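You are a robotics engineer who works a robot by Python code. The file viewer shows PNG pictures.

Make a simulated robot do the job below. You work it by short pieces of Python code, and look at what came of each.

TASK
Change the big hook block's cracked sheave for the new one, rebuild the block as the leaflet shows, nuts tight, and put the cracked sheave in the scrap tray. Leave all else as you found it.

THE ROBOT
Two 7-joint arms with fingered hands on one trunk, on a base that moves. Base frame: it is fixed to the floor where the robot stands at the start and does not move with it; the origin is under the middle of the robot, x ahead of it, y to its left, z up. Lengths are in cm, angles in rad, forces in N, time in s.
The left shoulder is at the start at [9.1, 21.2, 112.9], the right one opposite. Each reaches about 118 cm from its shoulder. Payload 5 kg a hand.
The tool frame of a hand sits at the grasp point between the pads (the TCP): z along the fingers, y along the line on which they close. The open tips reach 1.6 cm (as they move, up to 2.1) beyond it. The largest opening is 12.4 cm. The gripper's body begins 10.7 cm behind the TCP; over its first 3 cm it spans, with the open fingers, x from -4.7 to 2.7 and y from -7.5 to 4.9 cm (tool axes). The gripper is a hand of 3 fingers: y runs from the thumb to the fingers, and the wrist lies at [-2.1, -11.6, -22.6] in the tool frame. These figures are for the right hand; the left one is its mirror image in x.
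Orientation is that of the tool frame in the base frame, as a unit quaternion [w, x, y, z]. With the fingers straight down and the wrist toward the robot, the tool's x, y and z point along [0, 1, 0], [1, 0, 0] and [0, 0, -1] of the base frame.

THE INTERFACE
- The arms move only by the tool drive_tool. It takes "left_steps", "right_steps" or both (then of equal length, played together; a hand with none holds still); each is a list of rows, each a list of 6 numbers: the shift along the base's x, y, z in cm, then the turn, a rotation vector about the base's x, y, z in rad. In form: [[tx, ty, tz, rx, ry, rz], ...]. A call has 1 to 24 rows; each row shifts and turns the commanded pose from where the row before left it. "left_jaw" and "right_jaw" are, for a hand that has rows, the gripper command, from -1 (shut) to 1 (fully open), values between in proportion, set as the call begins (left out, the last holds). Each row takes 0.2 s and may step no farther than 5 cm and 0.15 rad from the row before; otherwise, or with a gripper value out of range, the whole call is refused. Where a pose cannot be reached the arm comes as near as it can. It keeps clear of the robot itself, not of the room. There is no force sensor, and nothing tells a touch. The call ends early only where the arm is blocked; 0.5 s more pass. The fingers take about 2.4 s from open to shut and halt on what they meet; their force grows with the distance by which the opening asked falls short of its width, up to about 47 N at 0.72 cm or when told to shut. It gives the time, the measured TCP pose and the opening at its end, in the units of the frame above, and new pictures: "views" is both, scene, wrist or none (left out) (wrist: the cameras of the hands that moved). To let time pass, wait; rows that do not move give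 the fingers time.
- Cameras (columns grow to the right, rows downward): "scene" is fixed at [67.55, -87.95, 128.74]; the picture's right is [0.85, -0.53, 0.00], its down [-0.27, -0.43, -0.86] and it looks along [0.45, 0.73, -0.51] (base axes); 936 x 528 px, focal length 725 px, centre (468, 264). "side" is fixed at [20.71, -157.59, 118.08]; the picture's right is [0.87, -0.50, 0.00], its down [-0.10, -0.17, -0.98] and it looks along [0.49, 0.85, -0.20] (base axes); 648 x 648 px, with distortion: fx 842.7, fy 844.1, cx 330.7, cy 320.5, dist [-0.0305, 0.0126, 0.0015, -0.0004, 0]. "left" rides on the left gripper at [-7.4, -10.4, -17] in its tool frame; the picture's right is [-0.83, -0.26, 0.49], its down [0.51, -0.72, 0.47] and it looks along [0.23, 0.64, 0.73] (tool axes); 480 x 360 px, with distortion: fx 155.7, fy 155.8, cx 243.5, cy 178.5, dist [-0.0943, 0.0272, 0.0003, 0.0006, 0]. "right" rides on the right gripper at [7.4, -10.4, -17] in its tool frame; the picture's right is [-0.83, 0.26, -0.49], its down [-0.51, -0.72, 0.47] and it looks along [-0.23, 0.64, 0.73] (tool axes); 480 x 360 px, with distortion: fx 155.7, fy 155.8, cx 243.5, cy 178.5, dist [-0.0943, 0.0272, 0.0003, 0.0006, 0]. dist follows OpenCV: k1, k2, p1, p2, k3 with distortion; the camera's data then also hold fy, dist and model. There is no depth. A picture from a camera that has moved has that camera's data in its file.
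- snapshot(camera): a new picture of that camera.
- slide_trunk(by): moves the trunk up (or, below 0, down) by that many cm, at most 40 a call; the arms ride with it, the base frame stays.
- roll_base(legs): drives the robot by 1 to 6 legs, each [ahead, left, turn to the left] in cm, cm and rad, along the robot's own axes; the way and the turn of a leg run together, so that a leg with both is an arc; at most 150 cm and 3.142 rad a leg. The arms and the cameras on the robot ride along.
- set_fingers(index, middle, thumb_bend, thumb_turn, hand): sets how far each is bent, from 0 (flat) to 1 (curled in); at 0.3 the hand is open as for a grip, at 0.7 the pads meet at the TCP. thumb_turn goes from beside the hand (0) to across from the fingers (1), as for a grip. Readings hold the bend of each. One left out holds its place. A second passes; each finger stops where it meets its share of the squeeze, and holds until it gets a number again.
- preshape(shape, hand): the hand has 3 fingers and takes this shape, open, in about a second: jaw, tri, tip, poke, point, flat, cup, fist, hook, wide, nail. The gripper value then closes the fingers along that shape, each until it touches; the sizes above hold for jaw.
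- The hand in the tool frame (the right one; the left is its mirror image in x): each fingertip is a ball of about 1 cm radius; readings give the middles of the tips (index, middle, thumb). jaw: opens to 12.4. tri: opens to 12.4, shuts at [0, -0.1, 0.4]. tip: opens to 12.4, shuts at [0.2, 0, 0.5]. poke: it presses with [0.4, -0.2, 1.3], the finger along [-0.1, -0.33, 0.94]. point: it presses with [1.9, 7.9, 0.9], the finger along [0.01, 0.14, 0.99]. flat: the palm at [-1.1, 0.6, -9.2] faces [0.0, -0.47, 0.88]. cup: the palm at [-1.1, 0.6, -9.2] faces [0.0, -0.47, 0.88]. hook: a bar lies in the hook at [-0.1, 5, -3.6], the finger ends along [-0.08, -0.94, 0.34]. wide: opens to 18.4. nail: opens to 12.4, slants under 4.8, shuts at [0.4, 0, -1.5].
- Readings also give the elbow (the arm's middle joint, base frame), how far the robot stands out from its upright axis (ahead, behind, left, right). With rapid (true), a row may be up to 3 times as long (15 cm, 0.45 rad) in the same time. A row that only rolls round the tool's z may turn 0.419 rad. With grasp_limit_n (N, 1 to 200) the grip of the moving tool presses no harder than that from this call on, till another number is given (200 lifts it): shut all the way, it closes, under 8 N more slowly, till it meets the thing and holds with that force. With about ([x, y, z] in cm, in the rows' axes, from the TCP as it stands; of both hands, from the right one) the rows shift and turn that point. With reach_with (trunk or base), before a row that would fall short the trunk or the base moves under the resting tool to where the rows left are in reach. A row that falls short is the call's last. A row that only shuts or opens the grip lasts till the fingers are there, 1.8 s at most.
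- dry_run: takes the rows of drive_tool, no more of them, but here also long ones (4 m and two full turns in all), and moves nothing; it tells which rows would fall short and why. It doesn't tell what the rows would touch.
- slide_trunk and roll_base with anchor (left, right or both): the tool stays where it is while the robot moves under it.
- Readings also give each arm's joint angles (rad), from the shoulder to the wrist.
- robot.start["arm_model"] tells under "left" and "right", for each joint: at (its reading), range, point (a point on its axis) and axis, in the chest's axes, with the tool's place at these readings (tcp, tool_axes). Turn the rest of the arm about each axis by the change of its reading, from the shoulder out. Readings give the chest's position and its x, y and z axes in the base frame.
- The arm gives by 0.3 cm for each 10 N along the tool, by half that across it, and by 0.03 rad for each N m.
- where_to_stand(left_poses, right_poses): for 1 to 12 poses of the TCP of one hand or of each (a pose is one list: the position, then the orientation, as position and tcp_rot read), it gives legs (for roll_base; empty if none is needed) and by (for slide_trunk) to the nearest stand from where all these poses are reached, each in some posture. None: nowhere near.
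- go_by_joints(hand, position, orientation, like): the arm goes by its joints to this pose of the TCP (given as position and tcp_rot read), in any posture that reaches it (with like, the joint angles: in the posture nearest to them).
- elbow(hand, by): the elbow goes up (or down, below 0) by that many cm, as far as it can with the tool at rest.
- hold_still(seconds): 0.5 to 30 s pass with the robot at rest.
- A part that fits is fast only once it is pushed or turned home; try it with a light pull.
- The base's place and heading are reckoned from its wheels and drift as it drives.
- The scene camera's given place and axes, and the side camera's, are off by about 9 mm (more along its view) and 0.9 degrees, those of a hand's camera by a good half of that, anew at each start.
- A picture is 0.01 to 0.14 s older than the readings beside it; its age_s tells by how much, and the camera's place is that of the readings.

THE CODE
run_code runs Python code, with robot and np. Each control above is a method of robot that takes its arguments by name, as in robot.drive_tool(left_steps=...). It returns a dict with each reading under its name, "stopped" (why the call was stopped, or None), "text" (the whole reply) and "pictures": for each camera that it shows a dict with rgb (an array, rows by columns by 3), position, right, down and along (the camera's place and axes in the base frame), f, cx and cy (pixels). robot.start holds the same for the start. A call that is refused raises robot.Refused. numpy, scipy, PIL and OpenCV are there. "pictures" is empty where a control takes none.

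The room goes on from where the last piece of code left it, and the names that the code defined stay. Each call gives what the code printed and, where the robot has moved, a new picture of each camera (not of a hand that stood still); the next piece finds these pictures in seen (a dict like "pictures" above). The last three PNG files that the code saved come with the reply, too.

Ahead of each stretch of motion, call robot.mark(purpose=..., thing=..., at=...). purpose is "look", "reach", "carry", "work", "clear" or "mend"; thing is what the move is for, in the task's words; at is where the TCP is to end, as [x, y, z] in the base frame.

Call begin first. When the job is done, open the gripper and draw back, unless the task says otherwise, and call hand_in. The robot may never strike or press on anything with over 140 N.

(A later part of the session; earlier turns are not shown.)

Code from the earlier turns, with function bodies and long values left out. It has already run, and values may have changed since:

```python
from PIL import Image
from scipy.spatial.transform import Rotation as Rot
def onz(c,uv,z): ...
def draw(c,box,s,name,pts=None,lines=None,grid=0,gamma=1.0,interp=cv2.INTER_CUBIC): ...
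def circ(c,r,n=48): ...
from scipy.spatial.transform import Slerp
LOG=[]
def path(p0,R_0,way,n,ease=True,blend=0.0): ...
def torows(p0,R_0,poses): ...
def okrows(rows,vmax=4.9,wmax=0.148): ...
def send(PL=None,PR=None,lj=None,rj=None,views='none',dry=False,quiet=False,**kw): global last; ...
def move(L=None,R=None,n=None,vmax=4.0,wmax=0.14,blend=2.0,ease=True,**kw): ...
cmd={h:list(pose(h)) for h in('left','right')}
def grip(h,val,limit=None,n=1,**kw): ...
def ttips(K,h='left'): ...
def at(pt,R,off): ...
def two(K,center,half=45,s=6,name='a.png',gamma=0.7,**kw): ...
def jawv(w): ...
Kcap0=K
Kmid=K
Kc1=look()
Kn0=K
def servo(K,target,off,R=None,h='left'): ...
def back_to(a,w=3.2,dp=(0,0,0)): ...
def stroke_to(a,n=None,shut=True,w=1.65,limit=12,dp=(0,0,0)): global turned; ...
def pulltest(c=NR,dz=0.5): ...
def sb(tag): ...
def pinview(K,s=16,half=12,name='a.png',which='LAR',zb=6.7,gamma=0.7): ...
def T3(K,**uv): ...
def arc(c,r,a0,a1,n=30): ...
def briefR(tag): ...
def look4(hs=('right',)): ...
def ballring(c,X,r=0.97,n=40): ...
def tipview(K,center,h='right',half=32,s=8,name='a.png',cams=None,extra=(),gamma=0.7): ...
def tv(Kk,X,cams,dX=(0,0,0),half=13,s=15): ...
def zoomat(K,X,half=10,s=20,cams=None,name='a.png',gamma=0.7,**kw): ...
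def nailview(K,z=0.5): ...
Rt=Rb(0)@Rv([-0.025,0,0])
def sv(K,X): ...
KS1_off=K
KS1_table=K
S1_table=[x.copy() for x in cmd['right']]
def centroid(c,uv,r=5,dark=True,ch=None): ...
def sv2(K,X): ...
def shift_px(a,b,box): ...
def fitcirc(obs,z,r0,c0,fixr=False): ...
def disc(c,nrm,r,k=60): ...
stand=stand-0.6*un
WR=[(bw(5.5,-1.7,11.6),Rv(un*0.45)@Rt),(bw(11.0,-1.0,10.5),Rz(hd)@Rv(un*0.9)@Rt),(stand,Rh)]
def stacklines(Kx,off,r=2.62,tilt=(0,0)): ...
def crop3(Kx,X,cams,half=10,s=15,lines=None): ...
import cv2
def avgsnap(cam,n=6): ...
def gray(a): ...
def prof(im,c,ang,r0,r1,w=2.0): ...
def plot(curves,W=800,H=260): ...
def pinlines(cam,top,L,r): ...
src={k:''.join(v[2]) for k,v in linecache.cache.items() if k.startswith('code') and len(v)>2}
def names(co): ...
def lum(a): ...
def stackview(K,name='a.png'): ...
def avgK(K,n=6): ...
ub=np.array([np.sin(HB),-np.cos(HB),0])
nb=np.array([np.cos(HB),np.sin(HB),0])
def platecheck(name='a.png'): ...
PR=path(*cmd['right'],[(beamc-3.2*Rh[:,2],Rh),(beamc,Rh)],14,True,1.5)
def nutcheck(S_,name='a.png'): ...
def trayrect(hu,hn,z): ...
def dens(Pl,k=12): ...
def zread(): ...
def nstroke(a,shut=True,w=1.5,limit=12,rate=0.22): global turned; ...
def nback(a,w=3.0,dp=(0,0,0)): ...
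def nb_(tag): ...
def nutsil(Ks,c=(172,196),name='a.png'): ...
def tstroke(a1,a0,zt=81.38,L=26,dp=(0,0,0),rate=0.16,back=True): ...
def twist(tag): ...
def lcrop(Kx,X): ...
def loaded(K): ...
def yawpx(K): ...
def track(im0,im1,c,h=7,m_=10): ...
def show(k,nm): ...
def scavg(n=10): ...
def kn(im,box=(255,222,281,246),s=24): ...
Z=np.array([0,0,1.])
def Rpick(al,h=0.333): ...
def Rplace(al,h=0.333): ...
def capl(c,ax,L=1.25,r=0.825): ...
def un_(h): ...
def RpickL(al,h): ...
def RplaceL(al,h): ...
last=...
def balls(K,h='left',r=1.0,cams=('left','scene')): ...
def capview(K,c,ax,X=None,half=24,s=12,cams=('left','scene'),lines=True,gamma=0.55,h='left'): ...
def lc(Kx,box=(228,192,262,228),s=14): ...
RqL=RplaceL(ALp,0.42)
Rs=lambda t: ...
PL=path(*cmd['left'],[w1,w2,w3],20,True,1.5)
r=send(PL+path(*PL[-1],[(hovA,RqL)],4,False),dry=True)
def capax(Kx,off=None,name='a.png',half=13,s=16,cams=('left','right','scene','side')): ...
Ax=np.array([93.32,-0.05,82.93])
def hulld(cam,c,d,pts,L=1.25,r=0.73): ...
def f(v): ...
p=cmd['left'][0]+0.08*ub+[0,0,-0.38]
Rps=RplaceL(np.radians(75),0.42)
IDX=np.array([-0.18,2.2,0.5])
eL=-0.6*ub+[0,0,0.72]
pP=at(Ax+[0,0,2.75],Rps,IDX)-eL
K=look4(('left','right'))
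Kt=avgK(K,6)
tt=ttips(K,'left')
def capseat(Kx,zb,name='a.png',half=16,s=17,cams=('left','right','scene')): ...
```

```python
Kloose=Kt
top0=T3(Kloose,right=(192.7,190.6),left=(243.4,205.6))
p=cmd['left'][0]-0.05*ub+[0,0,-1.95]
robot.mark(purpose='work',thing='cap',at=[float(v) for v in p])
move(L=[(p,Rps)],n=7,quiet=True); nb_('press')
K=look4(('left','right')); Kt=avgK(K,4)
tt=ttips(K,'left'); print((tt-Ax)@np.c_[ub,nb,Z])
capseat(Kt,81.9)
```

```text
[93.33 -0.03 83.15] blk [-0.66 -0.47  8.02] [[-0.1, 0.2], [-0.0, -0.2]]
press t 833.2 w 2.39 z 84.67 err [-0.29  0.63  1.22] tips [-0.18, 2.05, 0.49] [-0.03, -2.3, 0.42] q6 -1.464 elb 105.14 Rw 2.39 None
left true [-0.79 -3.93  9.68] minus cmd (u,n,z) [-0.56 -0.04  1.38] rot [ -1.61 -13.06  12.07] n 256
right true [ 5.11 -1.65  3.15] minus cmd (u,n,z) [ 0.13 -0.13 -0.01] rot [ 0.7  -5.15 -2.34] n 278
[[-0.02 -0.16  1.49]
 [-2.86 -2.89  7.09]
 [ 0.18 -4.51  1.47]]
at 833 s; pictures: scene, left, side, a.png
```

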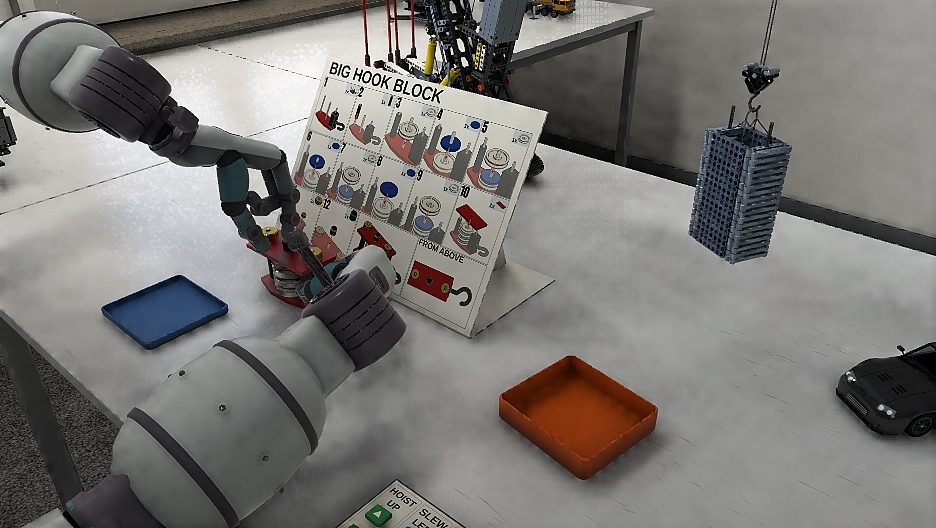

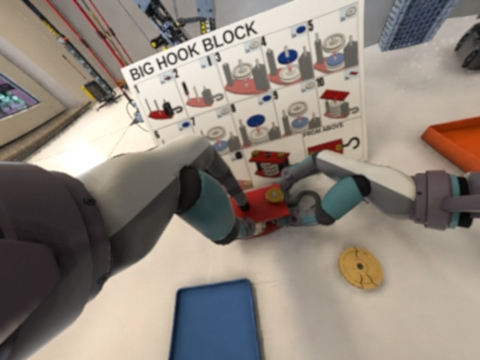

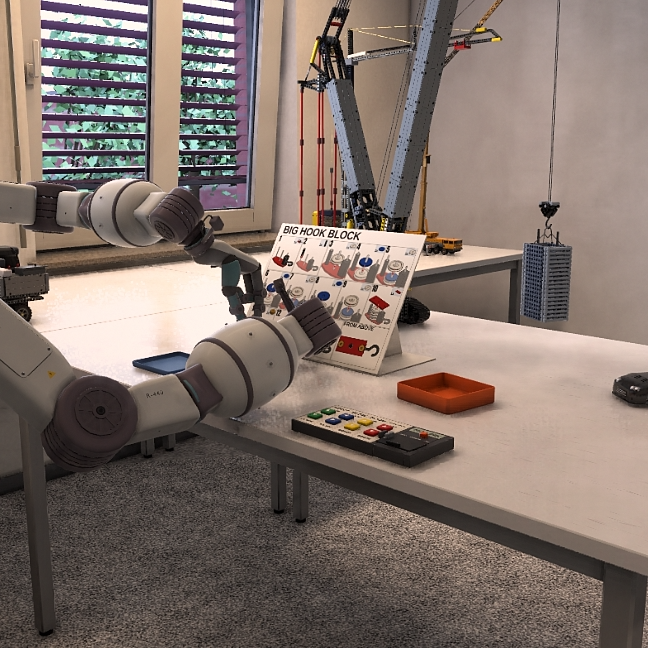

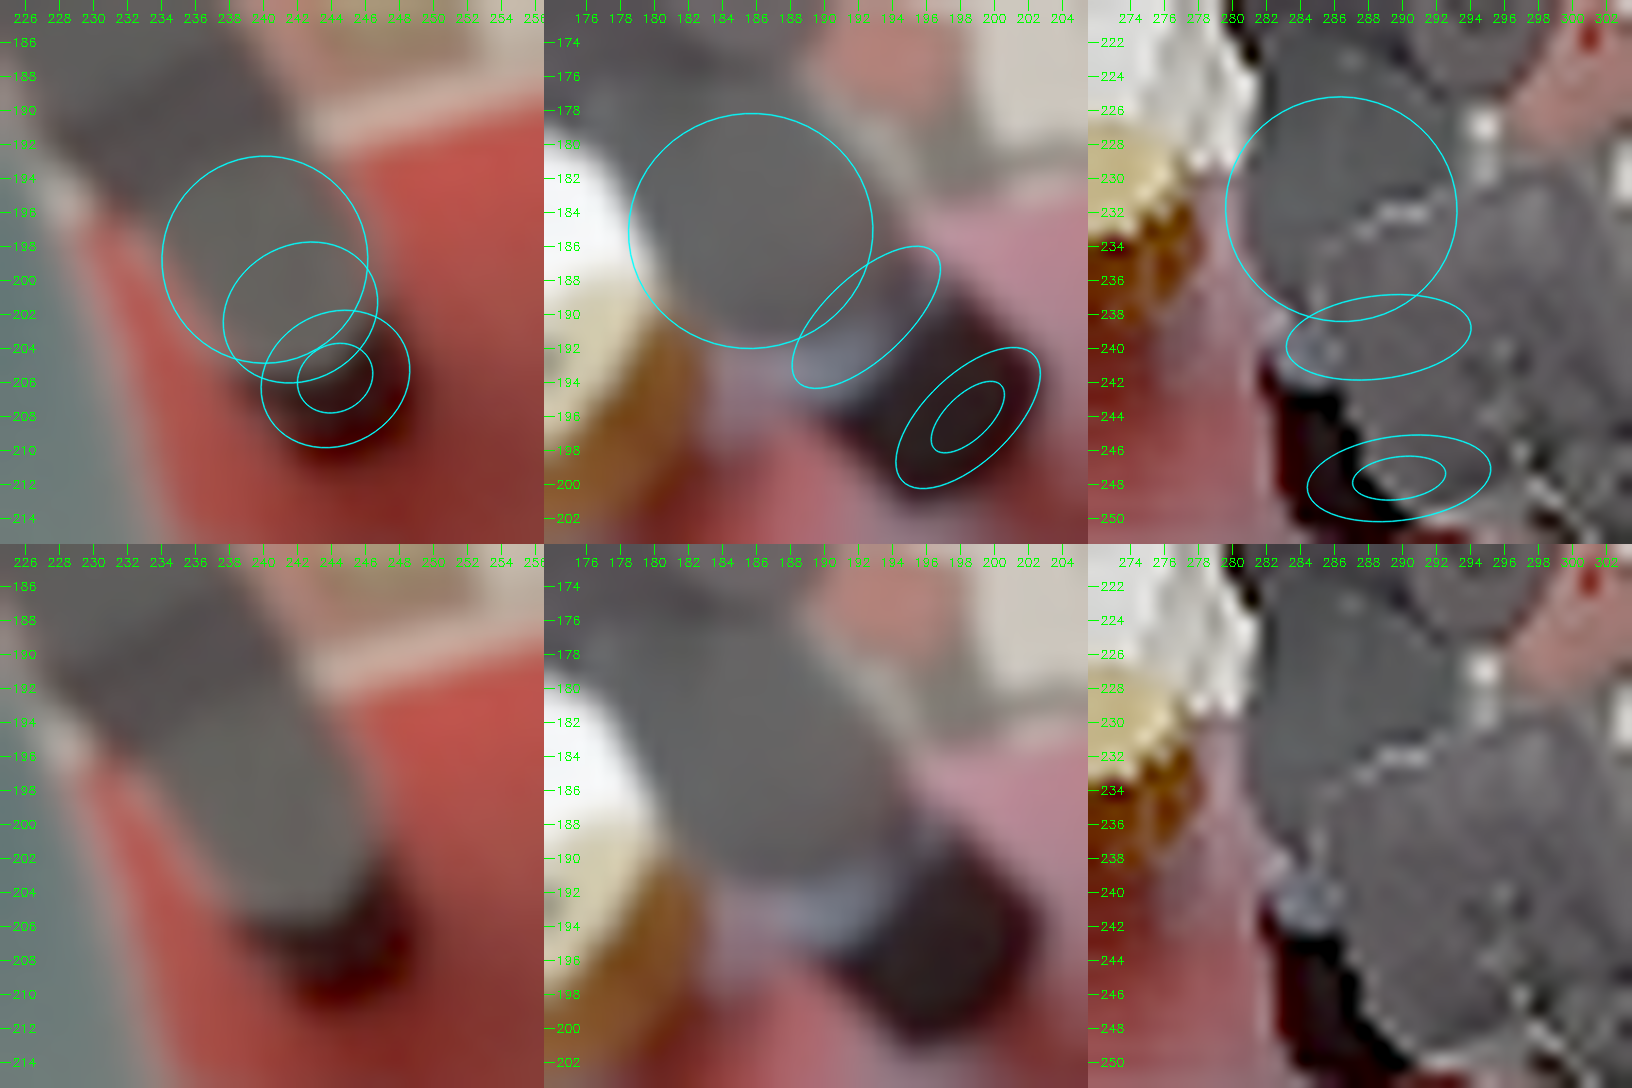

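```python
Kpress=Kt
robot.mark(purpose='clear',thing='cap',at=[float(v) for v in cmd['left'][0]+[-4,1,5]])
p0=cmd['left'][0]
move(L=[(p0+[0,0,3.0],Rps),(p0+[-3.5,0.5,5.0],Rps)],n=7,blend=1.0,quiet=True); nb_('up')
K=look4(('left','right')); Kt=avgK(K,8); Khome=Kt
a=np.hstack([draw(Kx['right'],(182,180,208,206),20,None,gamma=0.55,grid=2) for Kx in (Kloose,Khome)]+[two({'left':Khome['left']},Ax,half=13,s=20,name=None,gamma=0.55,grid=2)])
Image.fromarray(a).save('a.png')
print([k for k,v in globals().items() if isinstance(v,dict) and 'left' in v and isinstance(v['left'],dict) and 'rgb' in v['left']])
```

```text
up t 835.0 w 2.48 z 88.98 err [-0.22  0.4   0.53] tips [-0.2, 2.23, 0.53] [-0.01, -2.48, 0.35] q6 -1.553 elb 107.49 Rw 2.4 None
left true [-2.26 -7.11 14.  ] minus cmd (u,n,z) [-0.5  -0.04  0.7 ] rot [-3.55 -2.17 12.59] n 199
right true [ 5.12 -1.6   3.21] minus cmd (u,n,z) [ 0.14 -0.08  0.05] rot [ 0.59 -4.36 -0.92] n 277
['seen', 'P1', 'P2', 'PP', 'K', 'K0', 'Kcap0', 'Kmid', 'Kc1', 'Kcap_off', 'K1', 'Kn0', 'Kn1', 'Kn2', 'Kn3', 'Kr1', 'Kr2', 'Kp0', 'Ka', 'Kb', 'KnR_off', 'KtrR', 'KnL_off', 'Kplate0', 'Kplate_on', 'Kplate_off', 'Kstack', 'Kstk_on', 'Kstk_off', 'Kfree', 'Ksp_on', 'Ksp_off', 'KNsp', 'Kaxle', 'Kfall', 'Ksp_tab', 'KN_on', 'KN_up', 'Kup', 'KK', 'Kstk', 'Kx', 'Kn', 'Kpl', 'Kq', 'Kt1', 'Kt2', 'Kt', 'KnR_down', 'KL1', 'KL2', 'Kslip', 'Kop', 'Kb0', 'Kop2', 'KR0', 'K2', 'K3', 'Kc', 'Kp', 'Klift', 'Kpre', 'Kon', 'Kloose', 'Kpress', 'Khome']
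at 835 s; pictures: scene, left, side, a.png
```

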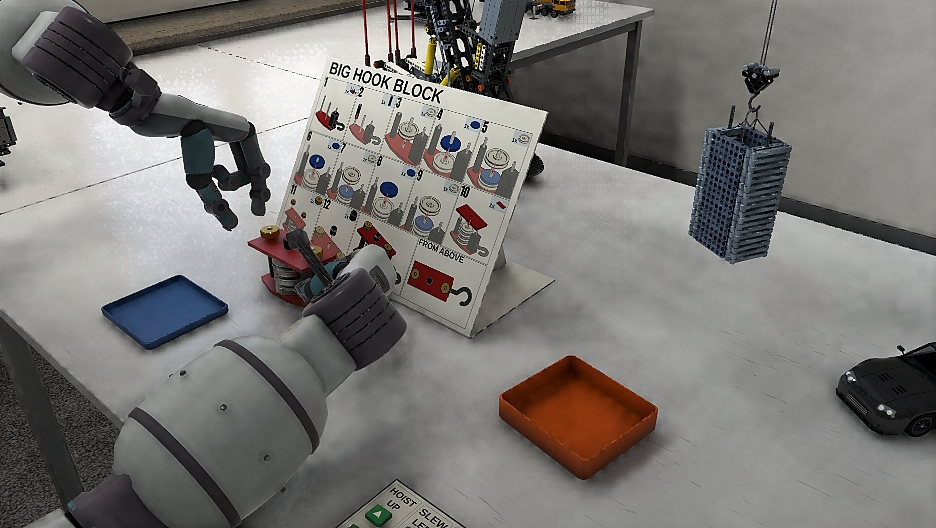

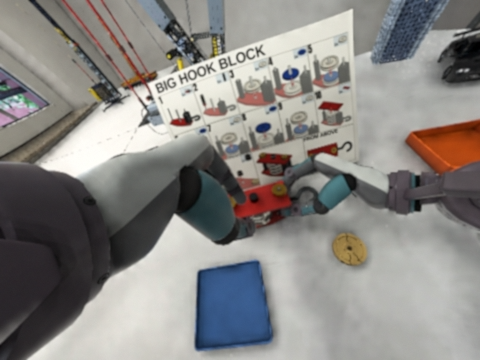

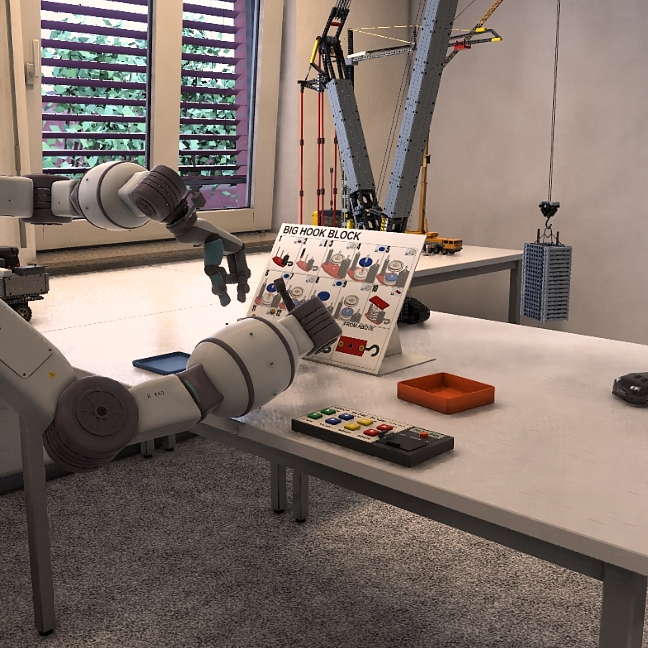

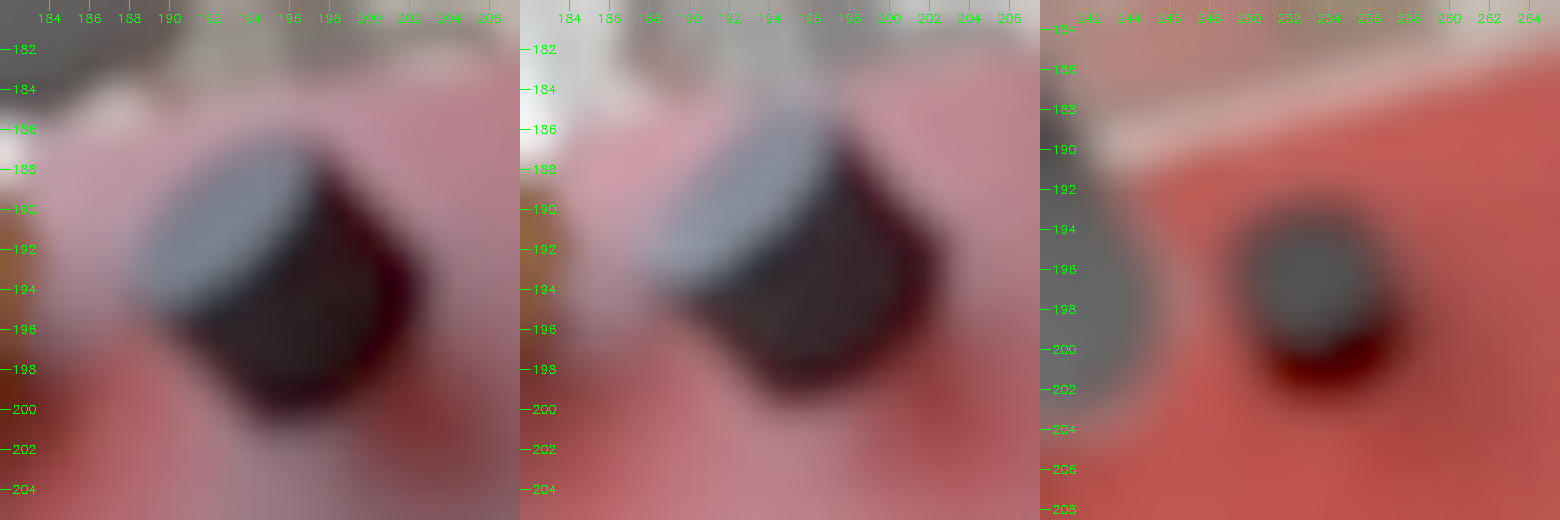

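```python
def shift(a,b,c,h=6,m=3,up_=8):
    A=cv2.resize(np.asarray(a,np.float32)[c[1]-h:c[1]+h+1,c[0]-h:c[0]+h+1],None,fx=up_,fy=up_,interpolation=cv2.INTER_CUBIC)
    Bm=cv2.resize(np.asarray(b,np.float32)[c[1]-h-m:c[1]+h+m+1,c[0]-h-m:c[0]+h+m+1],None,fx=up_,fy=up_,interpolation=cv2.INTER_CUBIC)
    r=cv2.matchTemplate(Bm,A,cv2.TM_CCOEFF_NORMED); _,mx,_,l=cv2.minMaxLoc(r)
    return np.round(np.array(l)/up_-m,2),round(mx,2)
for nm,c,h in (('cap',(196,194),9),('right nut',(220,186),10),('left nut',(174,194),9)):
    print(nm,shift(Kloose['right']['rgb'],Khome['right']['rgb'],c,h),shift(Kloose['right']['rgb'],Kpress['right']['rgb'],c,h))
print(list(Kcap0.keys()),list(Kn0.keys()),list(Kmid.keys()),list(Kc1.keys()))
ims=[]
for Kx in (Kcap0,Kloose,Khome):
    if 'right' in Kx: ims.append(draw(Kx['right'],(160,165,240,220),7,None,gamma=0.6,grid=10))
Image.fromarray(np.hstack(ims)).save('a.png')
Image.fromarray(np.hstack([draw(Kx['scene'],(255,218,325,262),8,None,gamma=0.6,grid=10) for Kx in (Kloose,Khome)])).save('b.png')
```

```text
cap (array([-0.12, -1.12]), 0.98) (array([-0.25,  0.38]), 0.79)
right nut (array([-0.38, -1.  ]), 0.96) (array([0.5 , 0.25]), 0.96)
left nut (array([ 2.75, -3.  ]), 0.92) (array([-2.5,  3. ]), 0.91)
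['left', 'right'] ['left', 'right', 'scene'] ['left', 'right'] ['left', 'right']
at 835 s; pictures: a.png, b.png
```

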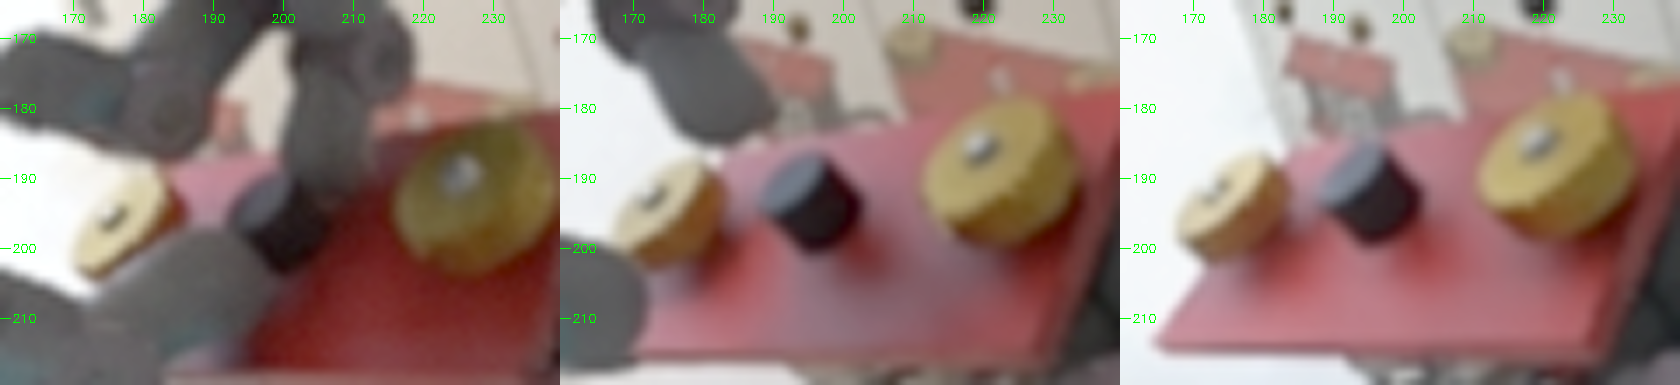

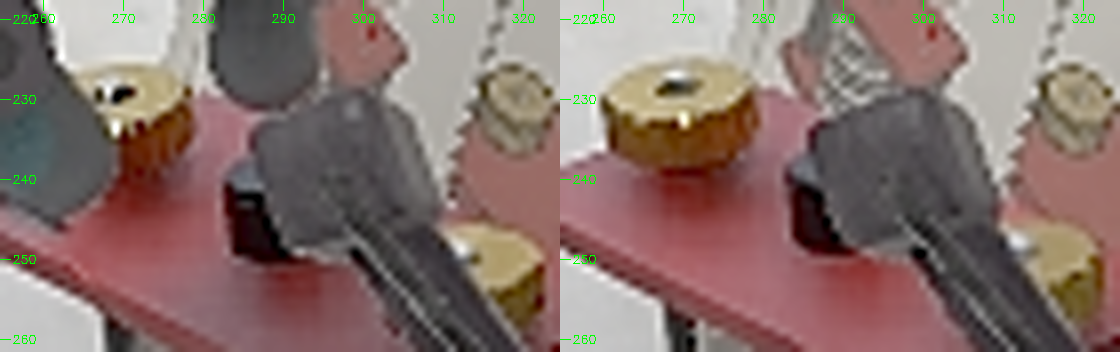

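```python
print(S1_table, stand)
pr,Rr=cmd['right']
back=pr-7.5*Rr[:,2]
hovS=np.array(S1_table)+[0,0,6.0]
slr=Slerp([0,1],Rot.from_matrix([Rr,Rt]))
WR=[(back,Rr),(np.array([93.5,-15.0,84.0]),slr(0.45).as_matrix()),(hovS,Rt)]
PR=[(pr,Rr)]*5+path(pr,Rr,WR,16,True,1.5)
pl=np.array([76.0,13.0,91.0])
PL=path(*cmd['left'],[(pl,Rps)],12,True); PL=PL+[PL[-1]]*(len(PR)-len(PL))
print(okrows(torows(*cmd['right'],PR)),okrows(torows(*cmd['left'],PL)))
r=send(PL,PR,dry=True)
if 'every row' in r['text']:
    robot.mark(purpose='clear',thing='hook block',at=[float(v) for v in back])
    send(PL[:5],PR[:5],rj=jawv(4.9),quiet=True); briefR('open')
    if last['right_grip_width']>4.3:
        robot.mark(purpose='reach',thing='cracked sheave',at=[float(v) for v in hovS])
        send(PL[5:],PR[5:],quiet=True); briefR('hover')
        last=robot.preshape(shape='nail',hand='right')
    K=look4(('left','right'))
```

```text
[array([ 87.31, -17.26,  75.38]), array([[-0.28,  0.96,  0.02],
       [ 0.96,  0.28,  0.01],
       [ 0.01,  0.02, -1.  ]])] [ 96.72 -11.72  82.4 ]
Traceback (most recent call last):
  File "code278", line 4, in <module>
    hovS=np.array(S1_table)+[0,0,6.0]
         ~~~~~~~~^^^^^^^^^^
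ValueError: setting an array element with a sequence. The requested array has an inhomogeneous shape after 2 dimensions. The detected shape was (2, 3) + inhomogeneous part.
at 835 s; pictures: none, as the robot has not moved
```

```python
pr,Rr=cmd['right']
back=pr-7.5*Rr[:,2]
hovS=np.array(S1_table[0])+[0,0,6.0]
slr=Slerp([0,1],Rot.from_matrix([Rr,Rt]))
WR=[(back,Rr),(np.array([93.5,-15.0,84.0]),slr(0.45).as_matrix()),(hovS,Rt)]
PR=[(pr,Rr)]*5+path(pr,Rr,WR,16,True,1.5)
pl=np.array([76.0,13.0,91.0])
PL=[tuple(cmd['left'])]*5+path(*cmd['left'],[(pl,Rps)],16,True)
print(okrows(torows(*cmd['right'],PR)),okrows(torows(*cmd['left'],PL)))
r=send(PL,PR,dry=True)
if 'would fall short' not in r['text'] and okrows(torows(*cmd['right'],PR)):
    robot.mark(purpose='clear',thing='hook block',at=[float(v) for v in back])
    send(None,PR[:4],rj=jawv(4.9),quiet=True); briefR('open')
    if last['right_grip_width']>4.3:
        robot.mark(purpose='reach',thing='cracked sheave',at=[float(v) for v in hovS])
        send(PL[5:],PR[5:],quiet=True); briefR('hover')
        last=robot.preshape(shape='nail',hand='right')
    K=look4(('left','right'))
```

```text
True True
every row is in reach
left fingertips at the last pose, as now bent (base frame): [[78.0, 14.1, 91.1], [74.3, 15.8, 96.6], [73.7, 12.4, 91.1]]
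right fingertips at the last pose, as now bent (base frame): [[88.9, -16.0, 81.0], [89.5, -18.2, 81.1], [84.7, -17.6, 81.1]]
open t 837.0 w 4.91 err [-0.21 -0.12  0.14] tips [[0.88, 3.28, 0.51], [-1.57, 3.39, 0.38], [-0.03, -3.61, 0.39]] z [78.96 76.9  78.23] q [1.25, 0.438, -0.445, 1.36, -1.592, 1.079, -2.911] elb [48.5, -40.1, 79.87] Lw 2.48
hover t 841.2 w 4.91 err [-0.3 -0.2  0.1] tips [[0.93, 3.33, 0.55], [-1.57, 3.39, 0.38], [0.04, -3.51, 0.43]] z [81.02 81.17 80.97] q [1.382, 0.771, -0.747, 1.95, -2.363, 1.361, -2.588] elb [46.4, -52.71, 89.23] Lw 2.47
left true [-18.86 -14.33  16.48] minus cmd (u,n,z) [-0.46 -0.06  0.63] rot [-2.24 -0.93 14.18] n 171
right true [ 13.94 -12.82   6.41] minus cmd (u,n,z) [ 0.08 -0.22  0.18] rot [ 1.83 -1.63  1.54] n 204
at 843 s; pictures: scene, right, left, side
```

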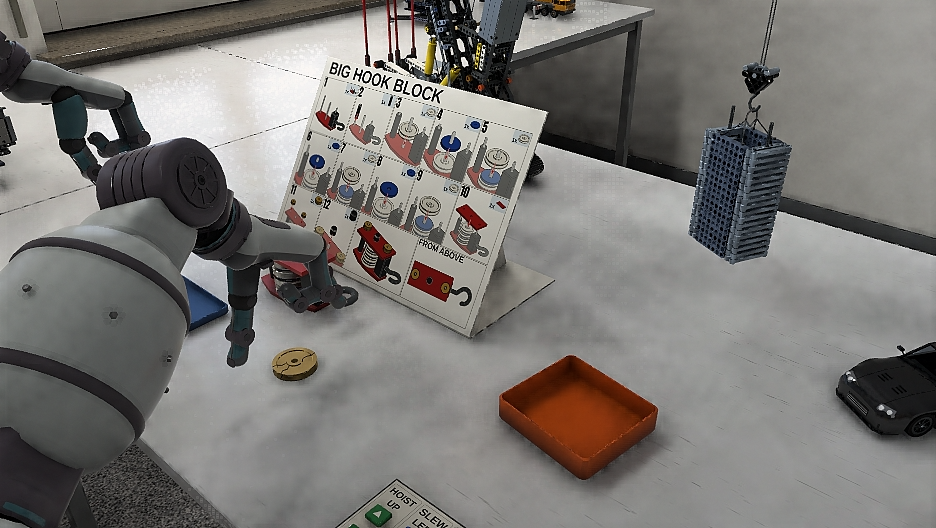

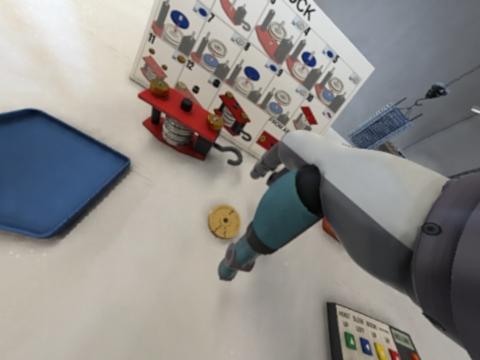

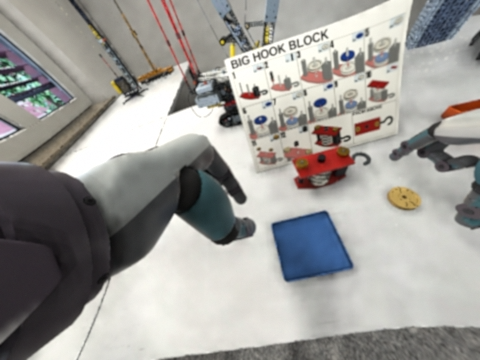

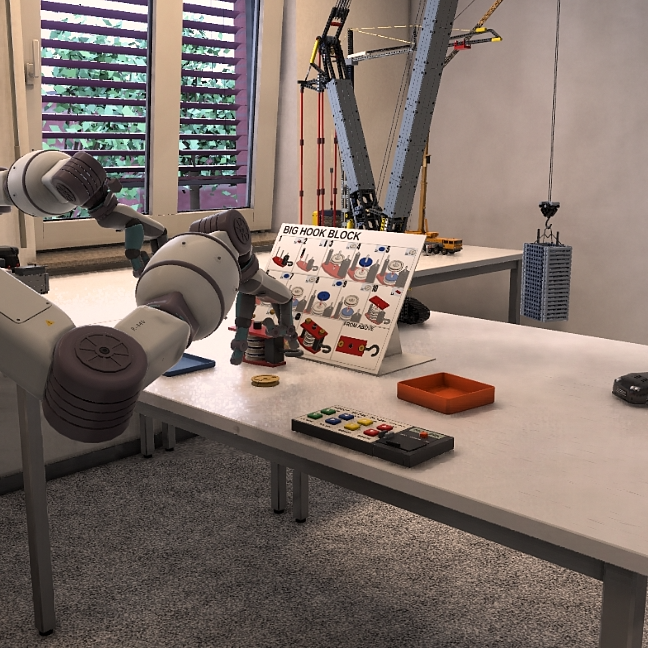

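```python
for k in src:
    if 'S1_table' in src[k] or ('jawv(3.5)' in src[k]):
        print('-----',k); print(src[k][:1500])
zoomat(K,[np.array([87.0,-17.0,76.1])],half=26,s=9,cams=('left','right','scene'),name='a.png',gamma=0.9,lines=[circ(np.array([87.0,-17.0,76.1]),2.62),circ(np.array([87.0,-17.0,75.12]),2.62)])
Image.fromarray(draw(K['scene'],(490,345,670,490),6,None,gamma=0.9,grid=10)).save('b.png')
```

```text
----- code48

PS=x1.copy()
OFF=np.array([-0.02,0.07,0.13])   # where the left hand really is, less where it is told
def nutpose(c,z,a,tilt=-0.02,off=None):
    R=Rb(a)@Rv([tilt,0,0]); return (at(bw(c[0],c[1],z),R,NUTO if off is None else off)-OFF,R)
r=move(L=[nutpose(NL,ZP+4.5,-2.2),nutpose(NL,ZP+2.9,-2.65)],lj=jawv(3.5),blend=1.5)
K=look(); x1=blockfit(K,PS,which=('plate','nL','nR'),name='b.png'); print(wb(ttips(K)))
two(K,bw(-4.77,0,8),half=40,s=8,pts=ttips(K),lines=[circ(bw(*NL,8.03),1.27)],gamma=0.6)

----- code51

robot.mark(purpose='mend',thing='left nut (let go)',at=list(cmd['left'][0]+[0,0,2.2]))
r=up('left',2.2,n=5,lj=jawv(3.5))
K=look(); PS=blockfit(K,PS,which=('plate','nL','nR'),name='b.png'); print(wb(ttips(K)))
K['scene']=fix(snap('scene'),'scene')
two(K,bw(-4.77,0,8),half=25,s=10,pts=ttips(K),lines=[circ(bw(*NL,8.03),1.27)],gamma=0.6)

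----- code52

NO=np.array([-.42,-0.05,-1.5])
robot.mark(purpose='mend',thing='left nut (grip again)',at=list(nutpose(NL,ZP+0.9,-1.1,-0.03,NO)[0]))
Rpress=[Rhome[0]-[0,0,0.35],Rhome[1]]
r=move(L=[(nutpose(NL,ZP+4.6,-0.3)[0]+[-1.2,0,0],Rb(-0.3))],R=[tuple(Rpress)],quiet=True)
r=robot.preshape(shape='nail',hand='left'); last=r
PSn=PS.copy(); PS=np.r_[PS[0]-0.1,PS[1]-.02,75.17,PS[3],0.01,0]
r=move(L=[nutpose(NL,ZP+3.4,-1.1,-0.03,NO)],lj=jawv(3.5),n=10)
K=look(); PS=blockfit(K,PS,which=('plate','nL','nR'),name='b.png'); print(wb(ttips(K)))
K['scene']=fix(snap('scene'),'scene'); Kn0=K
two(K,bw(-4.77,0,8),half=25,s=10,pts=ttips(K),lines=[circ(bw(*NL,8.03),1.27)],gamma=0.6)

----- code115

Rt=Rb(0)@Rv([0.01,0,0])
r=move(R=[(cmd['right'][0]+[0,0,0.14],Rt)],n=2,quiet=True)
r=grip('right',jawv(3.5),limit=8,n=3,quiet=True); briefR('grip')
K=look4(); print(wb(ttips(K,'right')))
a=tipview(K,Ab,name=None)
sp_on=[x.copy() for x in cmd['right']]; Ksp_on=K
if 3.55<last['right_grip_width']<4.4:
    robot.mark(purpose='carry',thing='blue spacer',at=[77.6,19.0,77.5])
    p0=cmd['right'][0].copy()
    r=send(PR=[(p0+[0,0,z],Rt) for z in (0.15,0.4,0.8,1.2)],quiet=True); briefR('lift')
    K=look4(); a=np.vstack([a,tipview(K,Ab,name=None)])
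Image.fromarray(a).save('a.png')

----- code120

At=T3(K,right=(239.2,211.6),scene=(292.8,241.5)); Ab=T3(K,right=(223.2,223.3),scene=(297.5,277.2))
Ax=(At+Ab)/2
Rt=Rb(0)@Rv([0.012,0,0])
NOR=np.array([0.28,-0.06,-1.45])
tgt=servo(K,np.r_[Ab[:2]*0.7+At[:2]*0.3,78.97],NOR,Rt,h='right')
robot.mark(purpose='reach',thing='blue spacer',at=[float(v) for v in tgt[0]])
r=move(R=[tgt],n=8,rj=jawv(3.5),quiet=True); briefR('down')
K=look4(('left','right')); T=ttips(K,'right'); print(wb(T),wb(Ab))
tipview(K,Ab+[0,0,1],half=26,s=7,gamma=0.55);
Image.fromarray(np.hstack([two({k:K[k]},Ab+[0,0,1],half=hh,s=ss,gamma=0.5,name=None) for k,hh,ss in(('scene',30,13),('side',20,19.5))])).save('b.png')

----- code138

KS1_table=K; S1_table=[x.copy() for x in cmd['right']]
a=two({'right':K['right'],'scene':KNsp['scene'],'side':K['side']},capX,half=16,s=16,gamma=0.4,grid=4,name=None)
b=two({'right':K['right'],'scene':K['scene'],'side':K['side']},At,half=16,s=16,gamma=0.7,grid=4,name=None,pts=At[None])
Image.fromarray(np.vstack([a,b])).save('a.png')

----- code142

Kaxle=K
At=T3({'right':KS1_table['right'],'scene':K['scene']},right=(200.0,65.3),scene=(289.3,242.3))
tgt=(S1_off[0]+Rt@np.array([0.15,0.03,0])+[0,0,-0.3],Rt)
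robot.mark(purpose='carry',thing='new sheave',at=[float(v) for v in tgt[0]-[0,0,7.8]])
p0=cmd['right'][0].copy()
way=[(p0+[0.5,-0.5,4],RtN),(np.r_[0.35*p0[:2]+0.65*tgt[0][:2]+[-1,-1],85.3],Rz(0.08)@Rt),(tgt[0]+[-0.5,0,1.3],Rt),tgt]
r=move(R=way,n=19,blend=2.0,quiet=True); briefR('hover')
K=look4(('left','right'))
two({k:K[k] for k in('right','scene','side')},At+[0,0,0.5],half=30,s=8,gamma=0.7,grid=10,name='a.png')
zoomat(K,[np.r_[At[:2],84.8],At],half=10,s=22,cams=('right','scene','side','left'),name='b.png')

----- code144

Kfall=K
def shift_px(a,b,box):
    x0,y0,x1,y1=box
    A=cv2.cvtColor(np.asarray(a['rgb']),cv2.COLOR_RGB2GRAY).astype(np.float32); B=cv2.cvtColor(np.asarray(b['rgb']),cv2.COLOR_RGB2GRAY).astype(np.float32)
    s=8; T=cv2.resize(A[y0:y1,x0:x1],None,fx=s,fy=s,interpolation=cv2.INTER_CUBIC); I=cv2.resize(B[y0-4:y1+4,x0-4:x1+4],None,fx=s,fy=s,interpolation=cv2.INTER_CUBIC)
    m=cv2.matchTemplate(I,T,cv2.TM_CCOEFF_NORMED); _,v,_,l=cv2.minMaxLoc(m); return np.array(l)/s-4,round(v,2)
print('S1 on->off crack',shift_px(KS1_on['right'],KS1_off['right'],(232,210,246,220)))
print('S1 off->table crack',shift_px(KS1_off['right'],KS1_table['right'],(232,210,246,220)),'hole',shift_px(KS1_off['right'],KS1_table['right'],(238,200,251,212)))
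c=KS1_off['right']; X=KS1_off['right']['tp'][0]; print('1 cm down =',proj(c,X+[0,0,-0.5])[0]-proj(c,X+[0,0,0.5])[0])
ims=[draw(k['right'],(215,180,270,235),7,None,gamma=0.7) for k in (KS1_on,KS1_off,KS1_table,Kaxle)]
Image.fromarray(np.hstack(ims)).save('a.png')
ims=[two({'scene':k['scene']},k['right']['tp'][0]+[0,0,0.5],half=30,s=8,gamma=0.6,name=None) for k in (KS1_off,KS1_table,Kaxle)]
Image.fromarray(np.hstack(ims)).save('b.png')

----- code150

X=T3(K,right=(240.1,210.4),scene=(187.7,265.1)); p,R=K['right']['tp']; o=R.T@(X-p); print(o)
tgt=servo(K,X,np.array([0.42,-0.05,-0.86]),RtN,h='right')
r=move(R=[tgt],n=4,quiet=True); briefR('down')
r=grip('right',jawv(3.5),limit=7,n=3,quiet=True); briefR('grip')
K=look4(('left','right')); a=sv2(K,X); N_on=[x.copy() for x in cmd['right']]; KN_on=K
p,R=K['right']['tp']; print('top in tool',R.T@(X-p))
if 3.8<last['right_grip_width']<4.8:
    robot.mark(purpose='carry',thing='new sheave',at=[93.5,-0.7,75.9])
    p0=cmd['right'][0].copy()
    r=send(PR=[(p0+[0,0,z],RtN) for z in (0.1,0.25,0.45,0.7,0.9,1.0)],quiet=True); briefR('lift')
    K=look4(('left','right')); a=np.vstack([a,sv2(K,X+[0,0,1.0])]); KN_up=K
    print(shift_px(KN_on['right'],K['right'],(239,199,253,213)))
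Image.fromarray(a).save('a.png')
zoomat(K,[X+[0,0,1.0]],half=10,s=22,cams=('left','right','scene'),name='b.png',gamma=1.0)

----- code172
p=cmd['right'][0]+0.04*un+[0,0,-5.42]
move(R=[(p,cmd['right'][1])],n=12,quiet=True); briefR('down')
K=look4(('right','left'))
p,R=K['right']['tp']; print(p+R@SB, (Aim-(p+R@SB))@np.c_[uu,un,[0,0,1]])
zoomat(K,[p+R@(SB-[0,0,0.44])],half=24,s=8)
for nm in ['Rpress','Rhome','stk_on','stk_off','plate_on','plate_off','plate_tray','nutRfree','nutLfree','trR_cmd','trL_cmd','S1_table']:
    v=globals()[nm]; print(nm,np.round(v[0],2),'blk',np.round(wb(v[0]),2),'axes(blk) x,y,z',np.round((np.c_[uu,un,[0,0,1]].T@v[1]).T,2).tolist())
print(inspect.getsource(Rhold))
at 843 s; pictures: a.png, b.png
```

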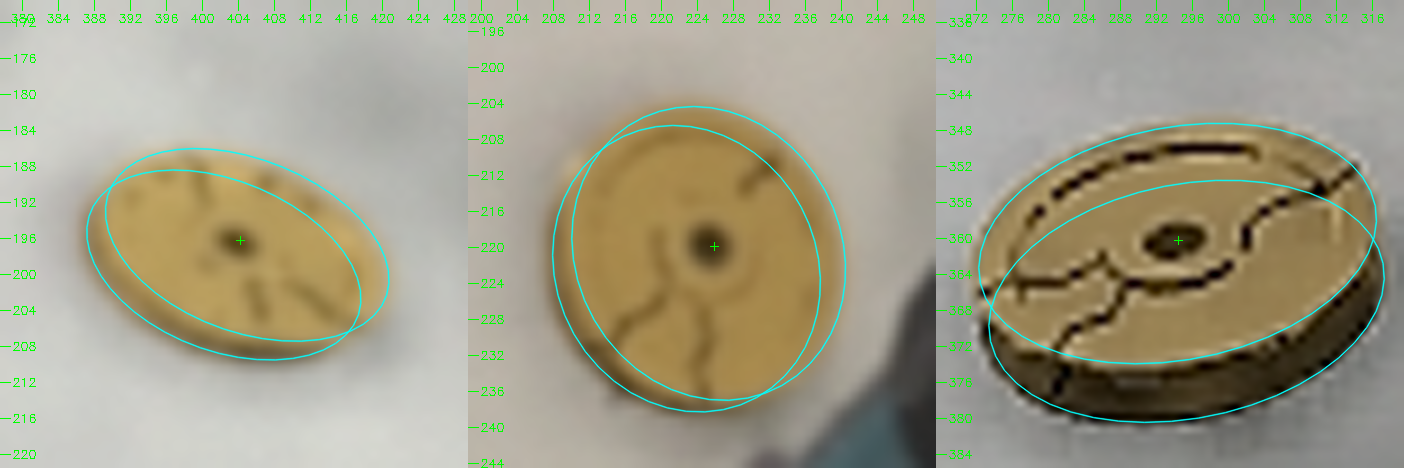

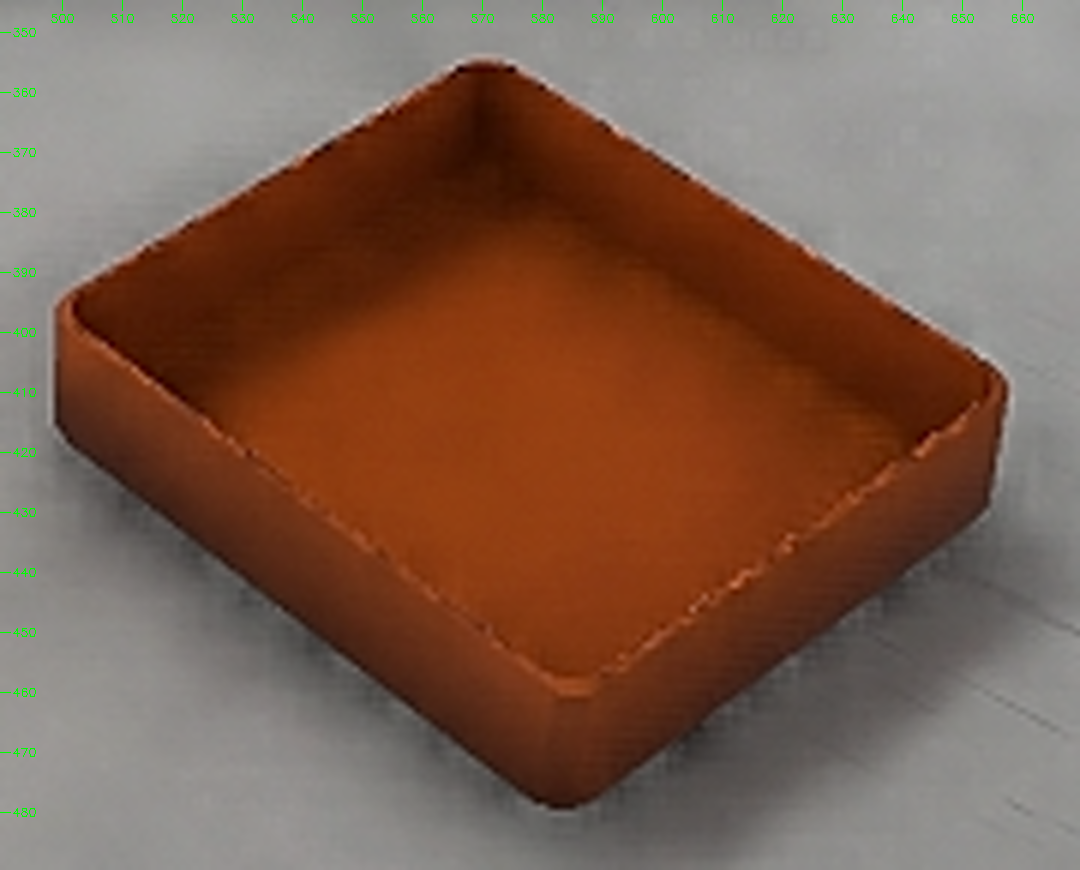

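```python
XS=T3(K,left=(403.6,196.5),right=(225.3,219.8),scene=(294.0,360.3))
cs=np.array([onz(K['scene'],uv,78.1) for uv in [(497,395),(570.5,352),(659,408),(584.5,462)]]); print(cs)
print('bottom',[onz(K['scene'],uv,75.12) for uv in [(583,481),(497,417)]])
SC=cs.mean(0); e1=(cs[1]-cs[0]+cs[2]-cs[3])/2; e2=(cs[0]-cs[3]+cs[1]-cs[2])/2
print(SC,np.linalg.norm(e1),np.arctan2(e1[1],e1[0]),np.linalg.norm(e2),np.arctan2(e2[1],e2[0]))
ims=[]
for Kx in (KS1_table,KS1_off):
    p,R=Kx['right']['tp']
    grid_=[np.array([p+R@[0.4,y,z] for z in (-5,1)]) for y in range(-8,9,2)]+[np.array([p+R@[0.4,y,z] for y in (-8,8)]) for z in (-5,-4,-3,-2,-1,0)]
    ims.append(np.hstack([two({'scene':Kx['scene']},p+[0,0,2],half=80,s=4,name=None,gamma=0.8,lines=ln) for ln in (grid_,[])]))
Image.fromarray(np.vstack(ims)).save('a.png')
for r_l,c_l in LOG:
    if np.linalg.norm(c_l['right'][0]-S1_table[0])<0.05: print(r_l['t'],r_l['right_grip_width'],r_l['right_fingertips'],np.array(r_l['right_position'])-c_l['right'][0])
```

```text
[ 86.97 -16.91  76.04] blk [ 13.82 -11.27   0.97] [[0.0, -0.0], [-0.0, 0.0], [0.0, -0.0]]
[[102.86 -37.28  78.1 ]
 [114.53 -35.49  78.1 ]
 [116.3  -48.2   78.1 ]
 [104.54 -50.02  78.1 ]]
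bottom [array([104.85, -49.78,  75.12]), array([102.79, -37.48,  75.12])]
[109.56 -42.75  78.1 ] 11.850783780755451 0.153113013803345 12.842479171231785 1.705642544610233
398.2 4.12 [[0.37, 3.17, -1.42], [-1.15, -0.15, -7.15], [0.4, -3.43, -1.56]] [-0.3  -0.14  0.11]
at 843 s; pictures: a.png
```

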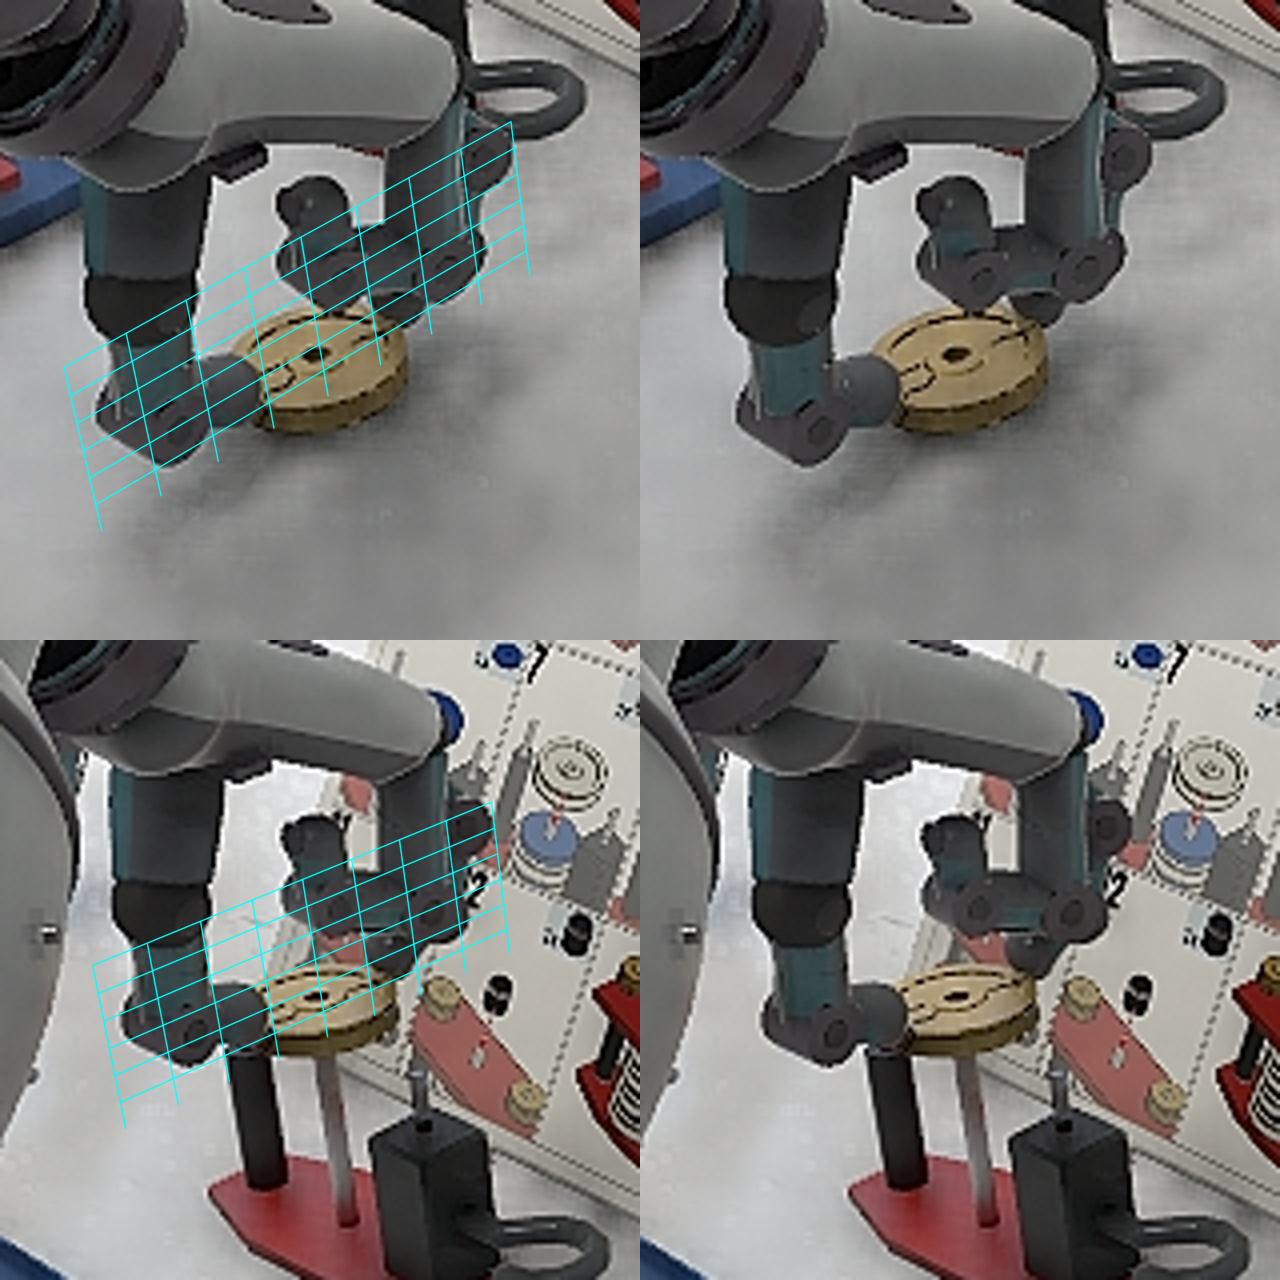

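```python
SO=np.array([0.42,-0.05,-0.86])
tg=servo(K,XS,SO,Rt,h='right'); print(tg[0],S1_table[0])
robot.mark(purpose='reach',thing='cracked sheave',at=[float(v) for v in tg[0]])
move(R=[(tg[0]+[0,0,2.3],Rt)],n=9,rj=jawv(5.1),grasp_limit_n=7,quiet=True); briefR('above')
K=look4(('right',))
p,R=K['right']['tp']; print('top in tool',R.T@(XS-p))
if last['right_grip_width']<5.5 and last['right_fingertips'][0][2]<-0.9:
    tg=servo(K,XS,SO,Rt,h='right')
    move(R=[tg],n=5,quiet=True); briefR('down')
    K=look4(('right','left')); p,R=K['right']['tp']; print('top in tool',R.T@(XS-p))
Image.fromarray(np.hstack([draw(k['right'],(215,180,275,240),7,None,gamma=0.7) for k in (KS1_table,K)]+[two({'scene':K['scene']},XS,half=42,s=5,name=None,gamma=0.8)])).save('a.png')
```

```text
[ 87.33 -17.15  75.  ] [ 87.31 -17.26  75.38]
above t 845.1 w 5.21 err [-0.33 -0.26  0.12] tips [[0.3, 3.41, -1.25], [-1.27, -0.4, -5.78], [0.24, -3.75, -1.13]] z [78.75 83.18 78.46] q [1.33, 0.766, -0.759, 1.927, -2.409, 1.304, -2.594] elb [45.44, -52.42, 87.6] Lw 2.47
right true [14.6  -9.43 -0.31] minus cmd (u,n,z) [ 0.83  3.12 -2.46] rot [ 62.27 -76.05  55.8 ] n 134
top in tool [ 1.34 -3.2  -1.52]
down t 846.5 w 5.09 err [-0.22 -0.32  0.08] tips [[0.28, 3.52, -1.21], [-1.35, -0.33, -5.57], [0.31, -3.6, -1.4]] z [79.03 83.27 79.03] q [1.293, 0.817, -0.75, 2.021, -2.41, 1.318, -2.548] elb [43.39, -54.21, 87.79] Lw 2.47
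right true [ 14.3  -12.53  -0.34] minus cmd (u,n,z) [ 1.28  3.36 -2.83] rot [ 64.35 -78.94  62.21] n 131
left true [-15.37 -15.77  16.81] minus cmd (u,n,z) [ 3.02 -1.5   0.96] rot [ 60.98  -1.75 117.29] n 92
top in tool [ 0.93 -0.12 -1.22]
at 847 s; pictures: scene, right, side, a.png
```

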